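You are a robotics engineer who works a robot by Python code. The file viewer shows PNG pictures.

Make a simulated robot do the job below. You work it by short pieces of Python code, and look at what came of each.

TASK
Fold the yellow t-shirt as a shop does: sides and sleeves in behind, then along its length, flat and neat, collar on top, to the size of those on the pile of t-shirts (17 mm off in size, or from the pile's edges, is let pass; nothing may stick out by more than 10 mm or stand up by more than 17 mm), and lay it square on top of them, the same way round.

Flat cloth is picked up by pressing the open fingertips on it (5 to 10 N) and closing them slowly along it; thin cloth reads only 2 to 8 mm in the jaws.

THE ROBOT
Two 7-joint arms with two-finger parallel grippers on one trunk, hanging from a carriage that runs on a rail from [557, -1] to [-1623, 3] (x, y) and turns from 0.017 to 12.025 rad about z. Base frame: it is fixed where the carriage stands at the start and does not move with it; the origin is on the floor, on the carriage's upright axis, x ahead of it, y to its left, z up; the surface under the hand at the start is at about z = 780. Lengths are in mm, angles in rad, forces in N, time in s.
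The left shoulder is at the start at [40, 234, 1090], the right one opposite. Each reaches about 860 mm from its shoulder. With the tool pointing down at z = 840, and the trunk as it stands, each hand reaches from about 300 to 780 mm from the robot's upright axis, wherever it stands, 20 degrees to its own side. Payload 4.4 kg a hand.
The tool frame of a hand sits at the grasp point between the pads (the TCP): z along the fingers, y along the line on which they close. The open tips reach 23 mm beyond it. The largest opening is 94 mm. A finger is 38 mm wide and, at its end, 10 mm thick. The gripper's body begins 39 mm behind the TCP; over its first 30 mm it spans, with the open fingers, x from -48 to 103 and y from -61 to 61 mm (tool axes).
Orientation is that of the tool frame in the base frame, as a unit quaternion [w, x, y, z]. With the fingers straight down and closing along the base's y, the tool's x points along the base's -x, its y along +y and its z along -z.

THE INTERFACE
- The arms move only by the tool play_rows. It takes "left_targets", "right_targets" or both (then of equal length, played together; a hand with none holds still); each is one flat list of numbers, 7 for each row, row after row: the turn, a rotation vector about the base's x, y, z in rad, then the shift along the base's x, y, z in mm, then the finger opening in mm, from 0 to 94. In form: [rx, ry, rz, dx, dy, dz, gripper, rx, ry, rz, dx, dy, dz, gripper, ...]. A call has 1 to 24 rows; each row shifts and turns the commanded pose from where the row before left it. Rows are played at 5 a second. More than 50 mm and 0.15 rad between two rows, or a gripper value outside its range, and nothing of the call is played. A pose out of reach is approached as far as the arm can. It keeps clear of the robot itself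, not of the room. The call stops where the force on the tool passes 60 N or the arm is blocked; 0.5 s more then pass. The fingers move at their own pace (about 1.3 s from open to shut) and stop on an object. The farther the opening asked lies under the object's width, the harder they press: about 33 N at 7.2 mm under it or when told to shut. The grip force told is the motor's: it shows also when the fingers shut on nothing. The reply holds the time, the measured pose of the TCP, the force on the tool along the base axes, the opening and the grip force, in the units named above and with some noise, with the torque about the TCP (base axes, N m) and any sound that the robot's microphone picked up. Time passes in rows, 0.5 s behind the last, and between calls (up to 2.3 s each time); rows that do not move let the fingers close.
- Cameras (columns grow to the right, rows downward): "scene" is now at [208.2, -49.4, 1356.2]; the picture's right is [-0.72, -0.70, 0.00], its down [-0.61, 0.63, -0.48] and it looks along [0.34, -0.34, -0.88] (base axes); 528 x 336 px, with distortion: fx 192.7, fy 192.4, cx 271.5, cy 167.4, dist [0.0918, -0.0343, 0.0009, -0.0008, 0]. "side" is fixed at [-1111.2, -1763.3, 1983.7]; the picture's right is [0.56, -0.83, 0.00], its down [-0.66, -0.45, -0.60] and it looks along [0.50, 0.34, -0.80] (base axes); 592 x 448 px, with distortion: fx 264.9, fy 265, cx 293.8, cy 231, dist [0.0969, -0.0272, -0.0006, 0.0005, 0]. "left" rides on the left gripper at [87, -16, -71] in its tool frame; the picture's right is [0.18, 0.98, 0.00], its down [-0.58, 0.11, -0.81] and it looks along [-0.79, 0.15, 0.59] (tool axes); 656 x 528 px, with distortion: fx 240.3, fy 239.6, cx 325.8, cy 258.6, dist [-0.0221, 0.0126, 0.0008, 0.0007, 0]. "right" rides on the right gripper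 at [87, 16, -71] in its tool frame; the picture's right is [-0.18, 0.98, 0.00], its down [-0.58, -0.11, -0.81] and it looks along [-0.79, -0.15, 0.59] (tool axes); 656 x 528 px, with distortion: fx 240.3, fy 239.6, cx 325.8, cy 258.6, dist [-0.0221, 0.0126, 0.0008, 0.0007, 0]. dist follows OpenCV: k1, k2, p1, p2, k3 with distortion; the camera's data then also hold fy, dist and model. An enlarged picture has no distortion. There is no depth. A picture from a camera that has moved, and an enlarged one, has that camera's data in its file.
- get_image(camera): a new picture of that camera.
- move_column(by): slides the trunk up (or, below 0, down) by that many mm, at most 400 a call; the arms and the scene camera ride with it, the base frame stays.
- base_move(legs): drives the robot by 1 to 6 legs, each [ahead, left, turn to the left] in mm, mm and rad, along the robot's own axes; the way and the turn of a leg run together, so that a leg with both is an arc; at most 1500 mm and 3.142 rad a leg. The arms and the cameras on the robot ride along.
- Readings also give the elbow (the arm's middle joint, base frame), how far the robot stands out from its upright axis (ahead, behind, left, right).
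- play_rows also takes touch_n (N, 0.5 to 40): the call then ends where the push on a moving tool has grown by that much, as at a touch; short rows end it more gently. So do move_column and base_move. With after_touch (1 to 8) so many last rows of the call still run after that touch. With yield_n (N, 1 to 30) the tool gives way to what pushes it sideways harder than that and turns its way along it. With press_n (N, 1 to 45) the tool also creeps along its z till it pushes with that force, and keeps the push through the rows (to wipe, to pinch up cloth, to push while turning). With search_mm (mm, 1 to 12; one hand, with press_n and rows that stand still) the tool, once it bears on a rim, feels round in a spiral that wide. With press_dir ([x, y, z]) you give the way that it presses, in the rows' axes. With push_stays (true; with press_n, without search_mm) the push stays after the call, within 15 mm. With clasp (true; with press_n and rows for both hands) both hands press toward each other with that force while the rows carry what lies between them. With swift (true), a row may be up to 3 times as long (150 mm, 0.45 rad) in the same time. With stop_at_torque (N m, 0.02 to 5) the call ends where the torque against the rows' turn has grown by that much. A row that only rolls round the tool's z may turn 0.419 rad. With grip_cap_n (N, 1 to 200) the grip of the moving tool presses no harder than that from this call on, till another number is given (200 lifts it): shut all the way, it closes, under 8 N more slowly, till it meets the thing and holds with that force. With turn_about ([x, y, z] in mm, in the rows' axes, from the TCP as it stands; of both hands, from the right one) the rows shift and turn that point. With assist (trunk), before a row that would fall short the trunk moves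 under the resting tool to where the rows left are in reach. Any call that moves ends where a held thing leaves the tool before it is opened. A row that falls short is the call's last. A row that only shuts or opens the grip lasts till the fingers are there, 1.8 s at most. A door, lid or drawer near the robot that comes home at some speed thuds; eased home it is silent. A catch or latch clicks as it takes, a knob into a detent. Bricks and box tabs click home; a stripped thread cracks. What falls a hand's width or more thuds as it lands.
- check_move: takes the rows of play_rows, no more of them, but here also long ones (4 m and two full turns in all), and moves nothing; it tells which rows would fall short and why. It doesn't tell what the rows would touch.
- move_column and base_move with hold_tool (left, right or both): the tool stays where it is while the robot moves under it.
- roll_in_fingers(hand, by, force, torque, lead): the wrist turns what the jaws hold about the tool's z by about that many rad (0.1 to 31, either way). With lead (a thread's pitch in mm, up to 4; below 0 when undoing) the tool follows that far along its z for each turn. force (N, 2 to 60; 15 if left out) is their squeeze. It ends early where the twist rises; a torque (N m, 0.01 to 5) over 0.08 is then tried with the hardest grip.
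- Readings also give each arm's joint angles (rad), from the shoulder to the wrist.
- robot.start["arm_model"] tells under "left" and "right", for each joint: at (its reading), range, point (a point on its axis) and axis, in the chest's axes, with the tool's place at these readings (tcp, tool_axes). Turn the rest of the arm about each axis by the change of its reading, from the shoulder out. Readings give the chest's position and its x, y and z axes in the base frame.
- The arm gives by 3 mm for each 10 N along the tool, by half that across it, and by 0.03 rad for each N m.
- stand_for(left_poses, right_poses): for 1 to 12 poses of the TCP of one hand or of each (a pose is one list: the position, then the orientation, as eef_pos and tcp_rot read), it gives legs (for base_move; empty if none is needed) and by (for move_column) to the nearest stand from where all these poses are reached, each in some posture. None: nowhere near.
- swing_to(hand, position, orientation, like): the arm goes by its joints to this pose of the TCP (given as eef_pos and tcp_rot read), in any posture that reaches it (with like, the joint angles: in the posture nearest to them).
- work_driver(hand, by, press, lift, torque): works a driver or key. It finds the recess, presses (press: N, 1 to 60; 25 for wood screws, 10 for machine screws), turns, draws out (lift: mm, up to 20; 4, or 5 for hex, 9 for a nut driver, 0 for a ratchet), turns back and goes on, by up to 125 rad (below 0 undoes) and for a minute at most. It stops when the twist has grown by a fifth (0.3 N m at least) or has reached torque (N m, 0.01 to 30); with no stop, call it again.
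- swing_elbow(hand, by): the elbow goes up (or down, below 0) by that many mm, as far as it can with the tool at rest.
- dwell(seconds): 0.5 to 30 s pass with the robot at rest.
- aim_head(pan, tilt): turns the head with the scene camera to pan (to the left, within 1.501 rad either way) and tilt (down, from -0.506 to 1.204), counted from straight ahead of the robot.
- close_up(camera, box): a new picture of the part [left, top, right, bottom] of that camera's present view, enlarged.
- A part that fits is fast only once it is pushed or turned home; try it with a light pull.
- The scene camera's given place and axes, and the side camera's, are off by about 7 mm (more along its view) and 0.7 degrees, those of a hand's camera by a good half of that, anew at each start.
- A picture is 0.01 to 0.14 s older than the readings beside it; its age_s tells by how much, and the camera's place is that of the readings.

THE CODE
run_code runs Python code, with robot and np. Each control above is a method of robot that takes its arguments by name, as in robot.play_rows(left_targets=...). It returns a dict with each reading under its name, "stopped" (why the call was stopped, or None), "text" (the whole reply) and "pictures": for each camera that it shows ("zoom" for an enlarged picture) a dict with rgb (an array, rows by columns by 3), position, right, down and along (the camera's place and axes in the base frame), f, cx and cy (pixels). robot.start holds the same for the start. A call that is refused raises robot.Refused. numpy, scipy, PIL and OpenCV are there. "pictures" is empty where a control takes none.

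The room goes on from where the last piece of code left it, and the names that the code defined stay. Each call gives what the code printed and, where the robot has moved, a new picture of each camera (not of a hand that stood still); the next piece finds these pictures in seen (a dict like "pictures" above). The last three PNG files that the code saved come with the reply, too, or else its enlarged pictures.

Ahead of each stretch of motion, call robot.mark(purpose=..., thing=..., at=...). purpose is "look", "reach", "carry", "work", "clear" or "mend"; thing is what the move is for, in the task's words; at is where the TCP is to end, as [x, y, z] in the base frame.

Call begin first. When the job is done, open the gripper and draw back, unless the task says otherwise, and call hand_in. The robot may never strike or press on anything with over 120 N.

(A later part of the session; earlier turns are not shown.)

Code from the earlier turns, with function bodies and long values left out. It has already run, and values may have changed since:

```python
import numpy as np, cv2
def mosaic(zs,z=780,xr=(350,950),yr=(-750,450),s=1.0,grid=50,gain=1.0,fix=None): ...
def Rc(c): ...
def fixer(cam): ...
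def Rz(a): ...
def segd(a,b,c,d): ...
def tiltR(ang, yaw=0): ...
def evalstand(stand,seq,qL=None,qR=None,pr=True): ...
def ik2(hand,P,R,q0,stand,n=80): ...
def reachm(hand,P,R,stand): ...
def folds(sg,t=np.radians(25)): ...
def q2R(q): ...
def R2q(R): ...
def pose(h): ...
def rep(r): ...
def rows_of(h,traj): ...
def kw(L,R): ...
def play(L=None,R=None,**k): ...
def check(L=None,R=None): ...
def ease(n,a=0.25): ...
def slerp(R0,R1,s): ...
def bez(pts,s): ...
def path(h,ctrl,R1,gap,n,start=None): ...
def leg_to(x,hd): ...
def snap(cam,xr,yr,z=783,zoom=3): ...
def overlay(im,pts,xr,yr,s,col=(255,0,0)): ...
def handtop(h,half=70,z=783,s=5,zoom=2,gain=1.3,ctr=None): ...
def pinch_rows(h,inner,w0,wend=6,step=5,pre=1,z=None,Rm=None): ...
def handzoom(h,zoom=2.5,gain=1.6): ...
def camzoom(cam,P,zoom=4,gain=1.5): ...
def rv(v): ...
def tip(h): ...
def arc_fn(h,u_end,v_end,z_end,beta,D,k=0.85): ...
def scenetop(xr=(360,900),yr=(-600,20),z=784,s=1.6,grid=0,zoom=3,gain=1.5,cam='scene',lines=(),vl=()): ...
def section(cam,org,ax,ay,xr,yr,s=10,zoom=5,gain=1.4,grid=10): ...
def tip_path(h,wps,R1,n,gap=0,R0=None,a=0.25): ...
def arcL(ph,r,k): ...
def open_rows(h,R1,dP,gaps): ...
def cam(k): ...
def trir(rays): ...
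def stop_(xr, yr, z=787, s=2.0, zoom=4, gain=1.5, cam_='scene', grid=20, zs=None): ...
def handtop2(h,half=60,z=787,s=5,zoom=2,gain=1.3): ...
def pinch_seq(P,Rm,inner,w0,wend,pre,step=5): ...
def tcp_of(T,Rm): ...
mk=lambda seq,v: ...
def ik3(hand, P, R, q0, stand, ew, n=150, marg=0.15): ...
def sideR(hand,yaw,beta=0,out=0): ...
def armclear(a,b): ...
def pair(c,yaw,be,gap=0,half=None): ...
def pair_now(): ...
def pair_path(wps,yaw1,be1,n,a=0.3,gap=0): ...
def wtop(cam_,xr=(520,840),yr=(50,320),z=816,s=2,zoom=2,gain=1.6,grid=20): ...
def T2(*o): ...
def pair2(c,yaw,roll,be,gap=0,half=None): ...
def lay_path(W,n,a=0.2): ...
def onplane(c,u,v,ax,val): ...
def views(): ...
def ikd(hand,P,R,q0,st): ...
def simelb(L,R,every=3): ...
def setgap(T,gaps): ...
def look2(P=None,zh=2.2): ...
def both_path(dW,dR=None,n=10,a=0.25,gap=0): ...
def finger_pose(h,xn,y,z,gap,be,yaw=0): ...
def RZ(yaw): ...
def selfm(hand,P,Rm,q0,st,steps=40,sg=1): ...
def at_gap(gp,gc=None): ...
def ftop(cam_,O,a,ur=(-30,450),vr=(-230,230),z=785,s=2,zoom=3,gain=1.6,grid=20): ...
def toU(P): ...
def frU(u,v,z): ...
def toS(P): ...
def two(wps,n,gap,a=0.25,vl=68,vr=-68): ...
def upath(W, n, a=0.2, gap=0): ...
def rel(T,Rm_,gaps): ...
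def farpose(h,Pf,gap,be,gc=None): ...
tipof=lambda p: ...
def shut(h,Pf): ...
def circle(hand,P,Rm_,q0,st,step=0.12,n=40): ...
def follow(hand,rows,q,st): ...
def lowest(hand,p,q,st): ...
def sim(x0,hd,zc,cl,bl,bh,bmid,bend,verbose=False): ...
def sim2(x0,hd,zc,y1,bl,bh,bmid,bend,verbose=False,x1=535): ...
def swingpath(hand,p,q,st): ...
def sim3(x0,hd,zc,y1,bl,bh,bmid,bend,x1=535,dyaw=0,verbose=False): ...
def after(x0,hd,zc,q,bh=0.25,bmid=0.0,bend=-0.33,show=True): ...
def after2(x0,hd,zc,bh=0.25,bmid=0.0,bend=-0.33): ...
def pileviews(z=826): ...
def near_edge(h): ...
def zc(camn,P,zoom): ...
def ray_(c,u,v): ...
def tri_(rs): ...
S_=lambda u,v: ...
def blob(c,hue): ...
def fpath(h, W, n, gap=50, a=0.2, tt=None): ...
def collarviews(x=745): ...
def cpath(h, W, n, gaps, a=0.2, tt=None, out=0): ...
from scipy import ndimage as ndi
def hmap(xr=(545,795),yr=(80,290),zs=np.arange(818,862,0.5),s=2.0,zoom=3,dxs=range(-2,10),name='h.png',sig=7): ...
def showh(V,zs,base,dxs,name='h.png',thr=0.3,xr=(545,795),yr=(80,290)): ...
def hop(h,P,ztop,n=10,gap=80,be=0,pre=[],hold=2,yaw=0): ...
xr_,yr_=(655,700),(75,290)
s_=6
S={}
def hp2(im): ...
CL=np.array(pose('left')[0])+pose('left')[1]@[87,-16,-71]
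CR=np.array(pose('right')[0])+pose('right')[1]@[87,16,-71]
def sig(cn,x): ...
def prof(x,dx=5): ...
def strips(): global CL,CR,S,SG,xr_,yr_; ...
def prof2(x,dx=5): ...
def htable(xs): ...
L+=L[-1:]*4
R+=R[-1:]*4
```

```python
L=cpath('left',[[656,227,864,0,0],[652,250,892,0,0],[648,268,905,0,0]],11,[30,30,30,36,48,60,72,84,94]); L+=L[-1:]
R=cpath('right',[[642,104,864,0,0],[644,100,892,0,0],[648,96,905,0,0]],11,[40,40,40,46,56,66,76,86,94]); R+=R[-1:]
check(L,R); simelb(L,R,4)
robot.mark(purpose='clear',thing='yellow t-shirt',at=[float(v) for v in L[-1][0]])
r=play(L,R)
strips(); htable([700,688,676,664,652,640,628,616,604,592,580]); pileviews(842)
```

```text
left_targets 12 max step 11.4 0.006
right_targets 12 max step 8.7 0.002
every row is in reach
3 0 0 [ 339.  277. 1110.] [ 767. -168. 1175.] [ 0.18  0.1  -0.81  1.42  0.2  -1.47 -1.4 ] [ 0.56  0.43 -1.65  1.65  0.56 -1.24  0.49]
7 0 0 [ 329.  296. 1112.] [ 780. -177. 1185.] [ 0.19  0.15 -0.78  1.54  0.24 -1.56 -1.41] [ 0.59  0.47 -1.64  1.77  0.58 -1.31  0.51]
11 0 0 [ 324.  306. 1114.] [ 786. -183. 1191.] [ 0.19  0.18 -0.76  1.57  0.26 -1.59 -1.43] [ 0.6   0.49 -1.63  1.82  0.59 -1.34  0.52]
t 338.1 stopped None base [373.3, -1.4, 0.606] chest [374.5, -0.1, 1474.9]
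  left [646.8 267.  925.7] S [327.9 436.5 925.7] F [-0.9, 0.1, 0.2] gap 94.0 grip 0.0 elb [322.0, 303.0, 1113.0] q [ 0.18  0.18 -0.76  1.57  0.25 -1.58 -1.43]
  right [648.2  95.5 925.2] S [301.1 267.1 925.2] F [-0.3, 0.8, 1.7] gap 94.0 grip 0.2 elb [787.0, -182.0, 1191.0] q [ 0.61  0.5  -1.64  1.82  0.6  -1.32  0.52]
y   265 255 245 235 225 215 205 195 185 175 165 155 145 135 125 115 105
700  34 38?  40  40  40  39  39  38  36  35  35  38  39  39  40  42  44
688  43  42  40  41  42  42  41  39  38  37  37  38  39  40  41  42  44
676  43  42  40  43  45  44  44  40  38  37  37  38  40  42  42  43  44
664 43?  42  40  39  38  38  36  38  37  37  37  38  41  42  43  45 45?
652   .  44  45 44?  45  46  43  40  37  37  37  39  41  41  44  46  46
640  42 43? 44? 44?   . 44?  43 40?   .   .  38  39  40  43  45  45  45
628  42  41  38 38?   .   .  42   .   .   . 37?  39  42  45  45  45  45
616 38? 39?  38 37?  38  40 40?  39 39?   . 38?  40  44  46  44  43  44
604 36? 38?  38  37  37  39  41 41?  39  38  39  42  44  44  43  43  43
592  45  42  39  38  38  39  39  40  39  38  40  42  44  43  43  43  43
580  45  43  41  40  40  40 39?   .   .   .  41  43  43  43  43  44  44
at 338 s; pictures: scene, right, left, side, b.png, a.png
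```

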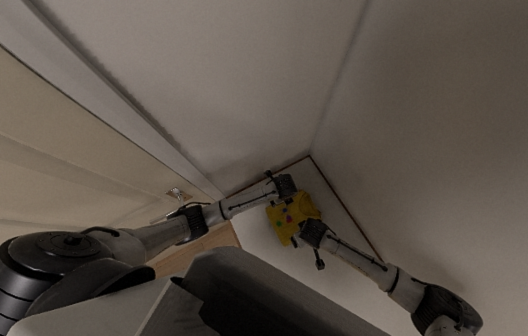

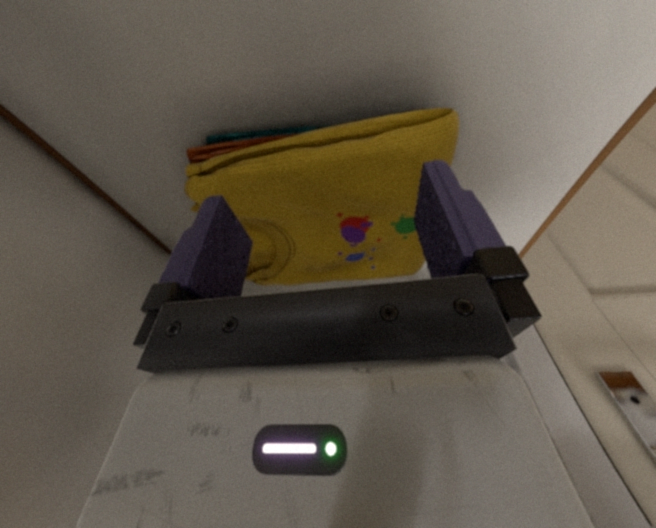

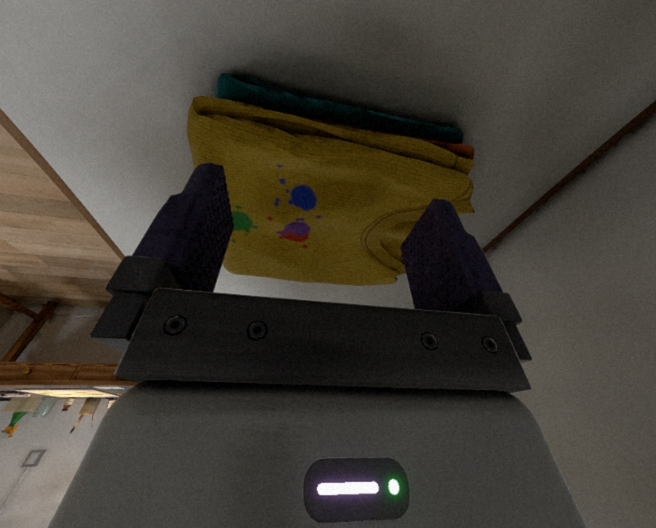

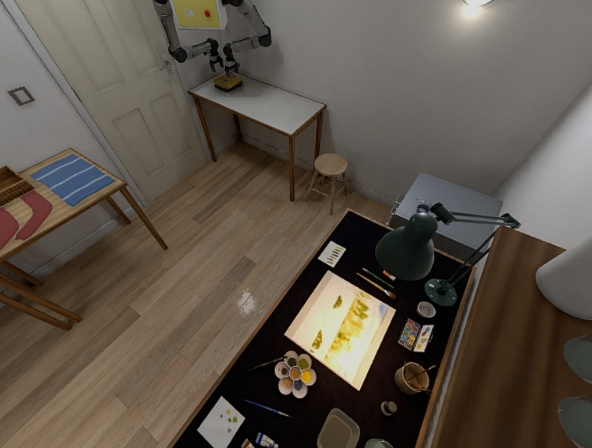

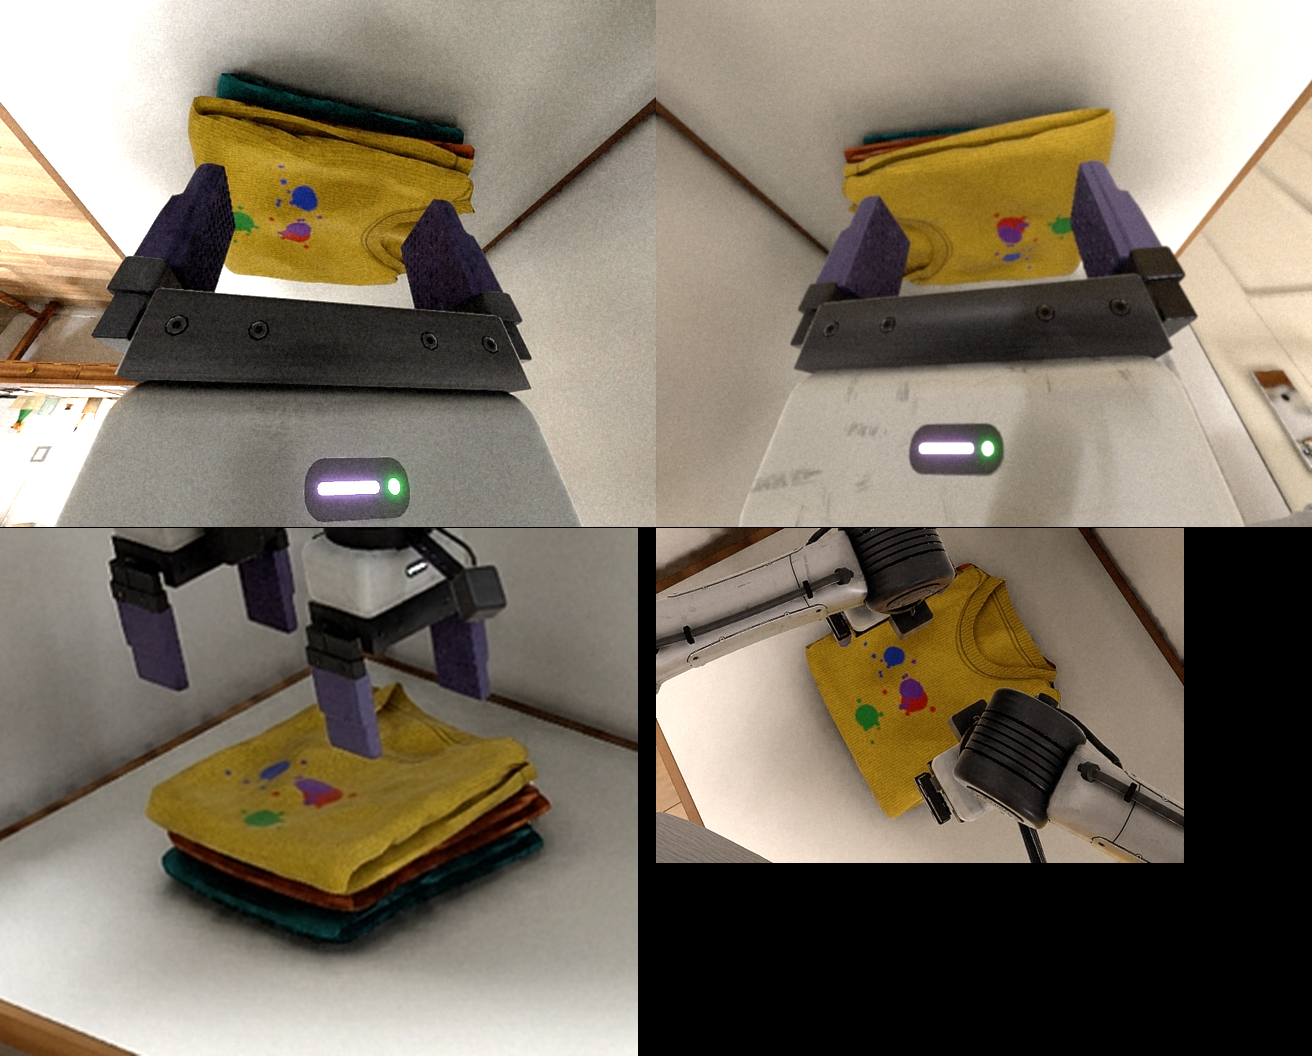

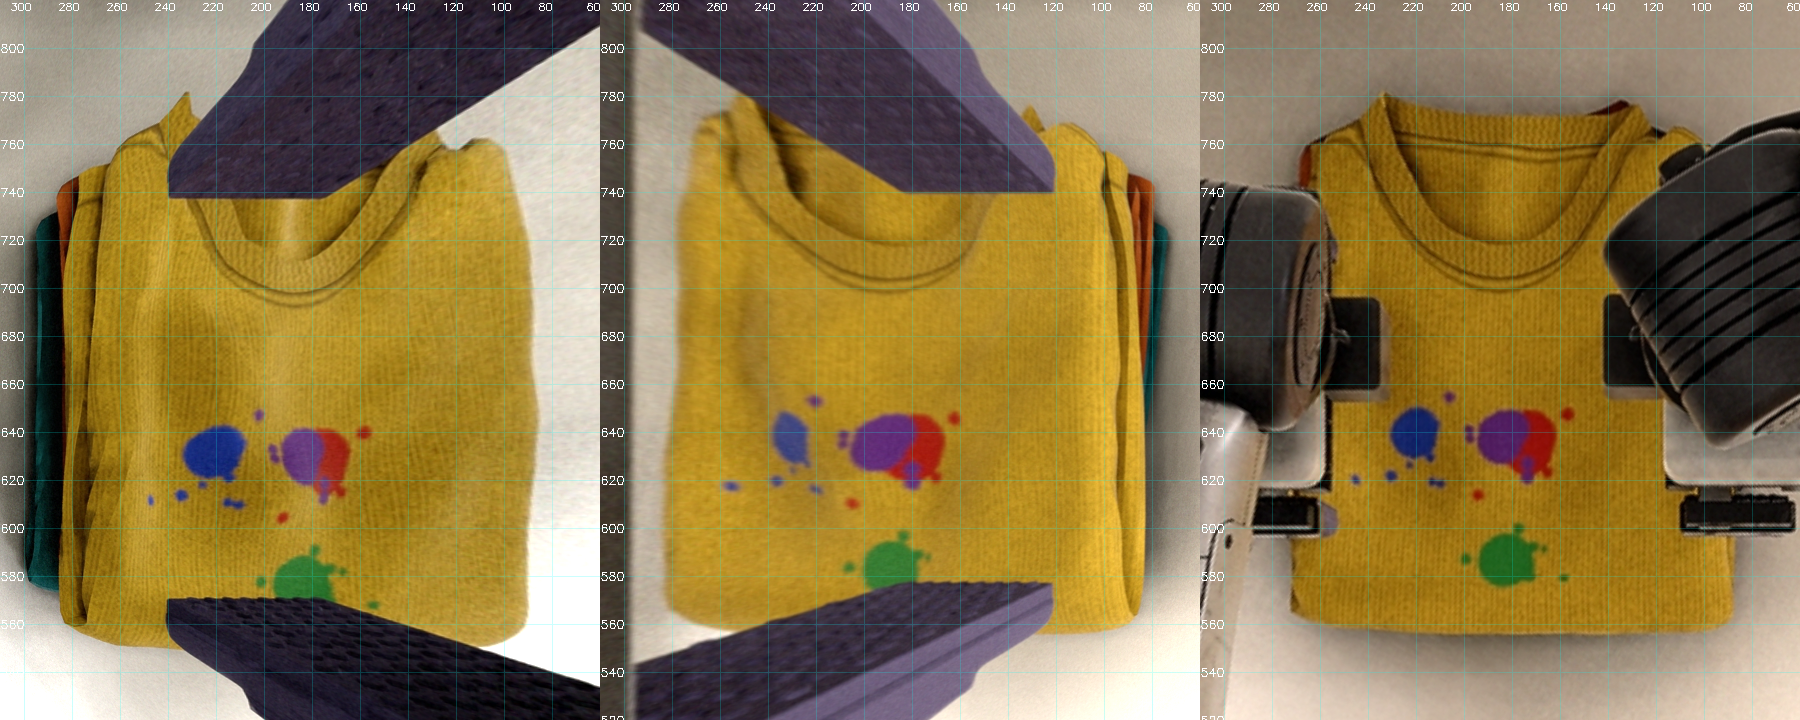

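```python
L=cpath('left',[[655,270,950,0,0],[675,272,1000,0,0]],9,[94])
R=cpath('right',[[646,70,950,0,0],[635,-20,1000,0,0]],9,[94])
check(L,R); simelb(L,R,3)
```

```text
left_targets 9 max step 13.9 0.003
right_targets 9 max step 23.8 0.002
every row is in reach
2 0 0 [ 326.  308. 1115.] [ 799. -202. 1204.] [ 0.2   0.18 -0.75  1.65  0.27 -1.67 -1.42] [ 0.63  0.56 -1.63  1.97  0.6  -1.41  0.56]
5 0 0 [ 340.  313. 1118.] [ 810. -243. 1223.] [ 0.24  0.17 -0.73  1.72  0.29 -1.78 -1.41] [ 0.63  0.69 -1.64  2.17  0.58 -1.47  0.6 ]
8 0 0 [ 357.  315. 1122.] [ 811. -289. 1243.] [ 0.28  0.15 -0.72  1.75  0.3  -1.86 -1.41] [ 0.6   0.82 -1.67  2.32  0.53 -1.48  0.63]
at 338 s; pictures: scene, side
```

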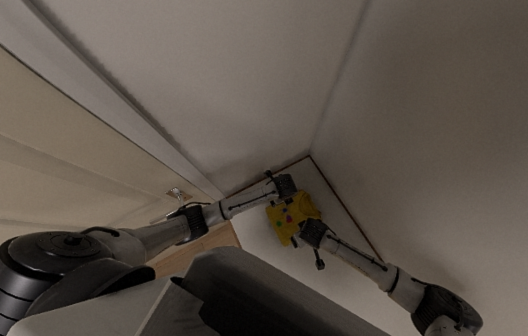

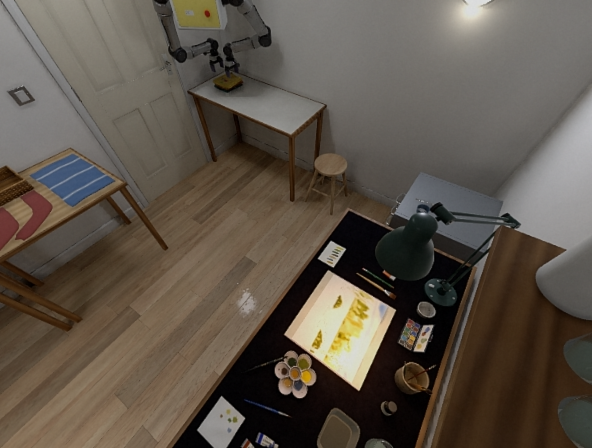

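```python
robot.mark(purpose='clear',thing='yellow t-shirt',at=[float(v) for v in L[-1][0]])
r=play(L,R); pileviews(830)
```

```text
t 340.3 stopped None base [373.3, -1.4, 0.606] chest [374.6, -0.1, 1474.5]
  left [ 675.5  271.8 1023. ] S [ 357.   436.5 1023. ] F [-0.8, 0.2, -0.5] gap 94.0 grip 0.1 elb [358.0, 313.0, 1122.0] q [ 0.28  0.14 -0.72  1.74  0.3  -1.86 -1.41]
  right [ 634.8  -20.4 1023.7] S [ 268.9  155.  1023.7] F [0.3, 1.5, 1.1] gap 94.0 grip 0.0 elb [812.0, -288.0, 1243.0] q [ 0.6   0.82 -1.67  2.33  0.52 -1.48  0.64]
at 340 s; pictures: scene, right, left, side, b.png, a.png
```

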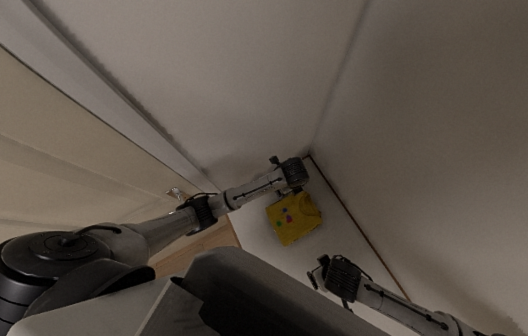

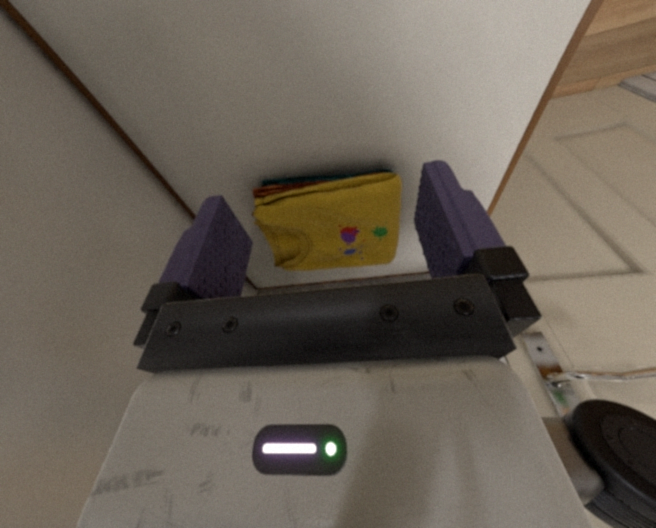

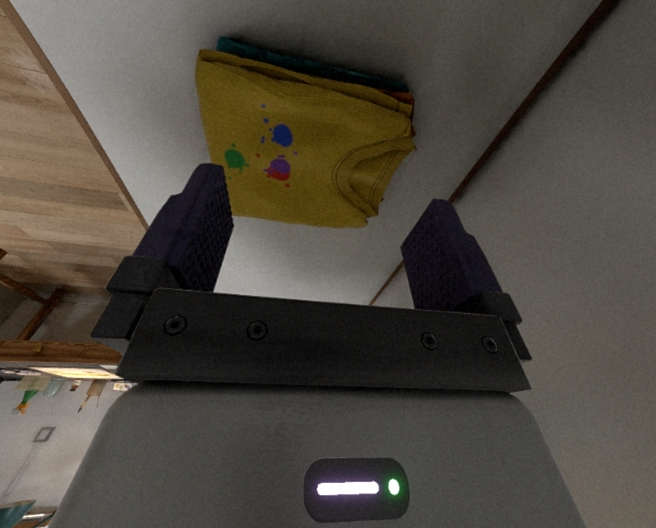

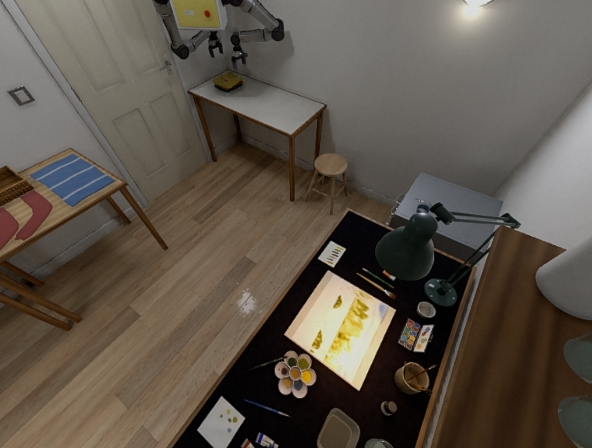

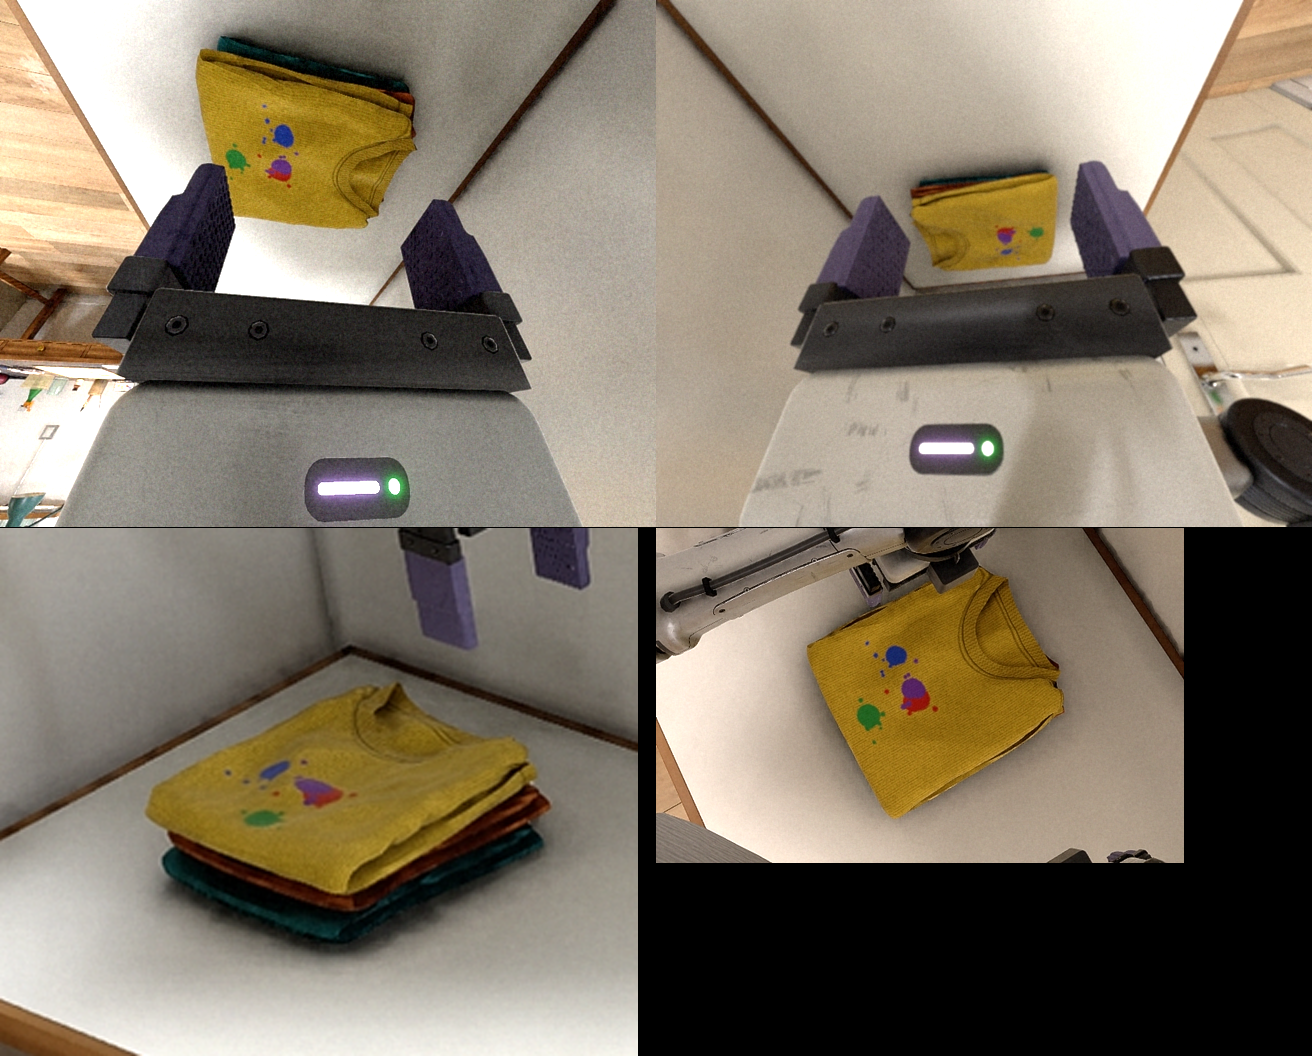

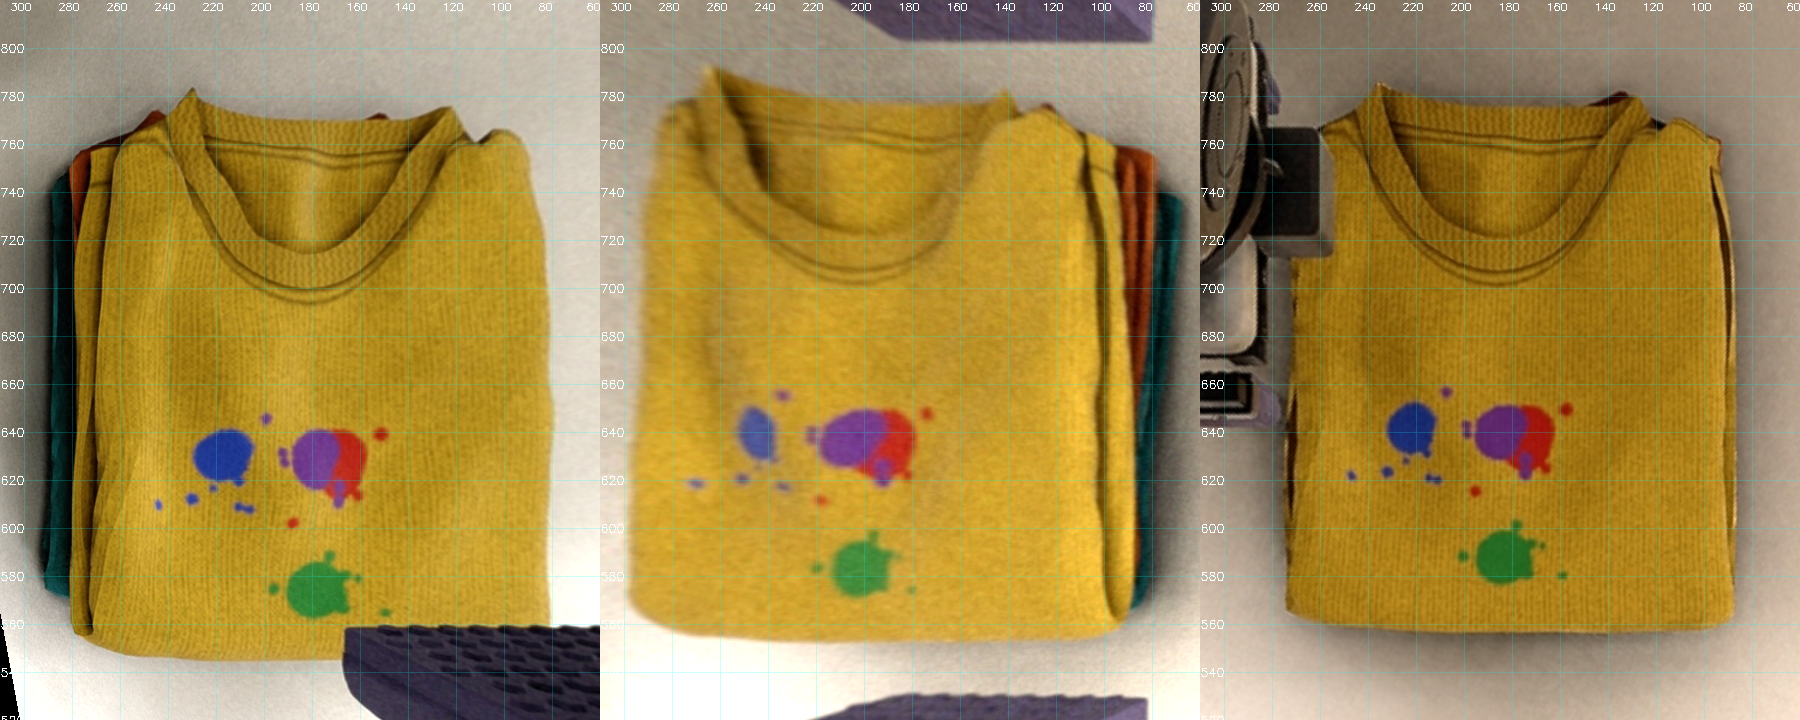

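Request:
hand_in()

```text
Handed in.
```

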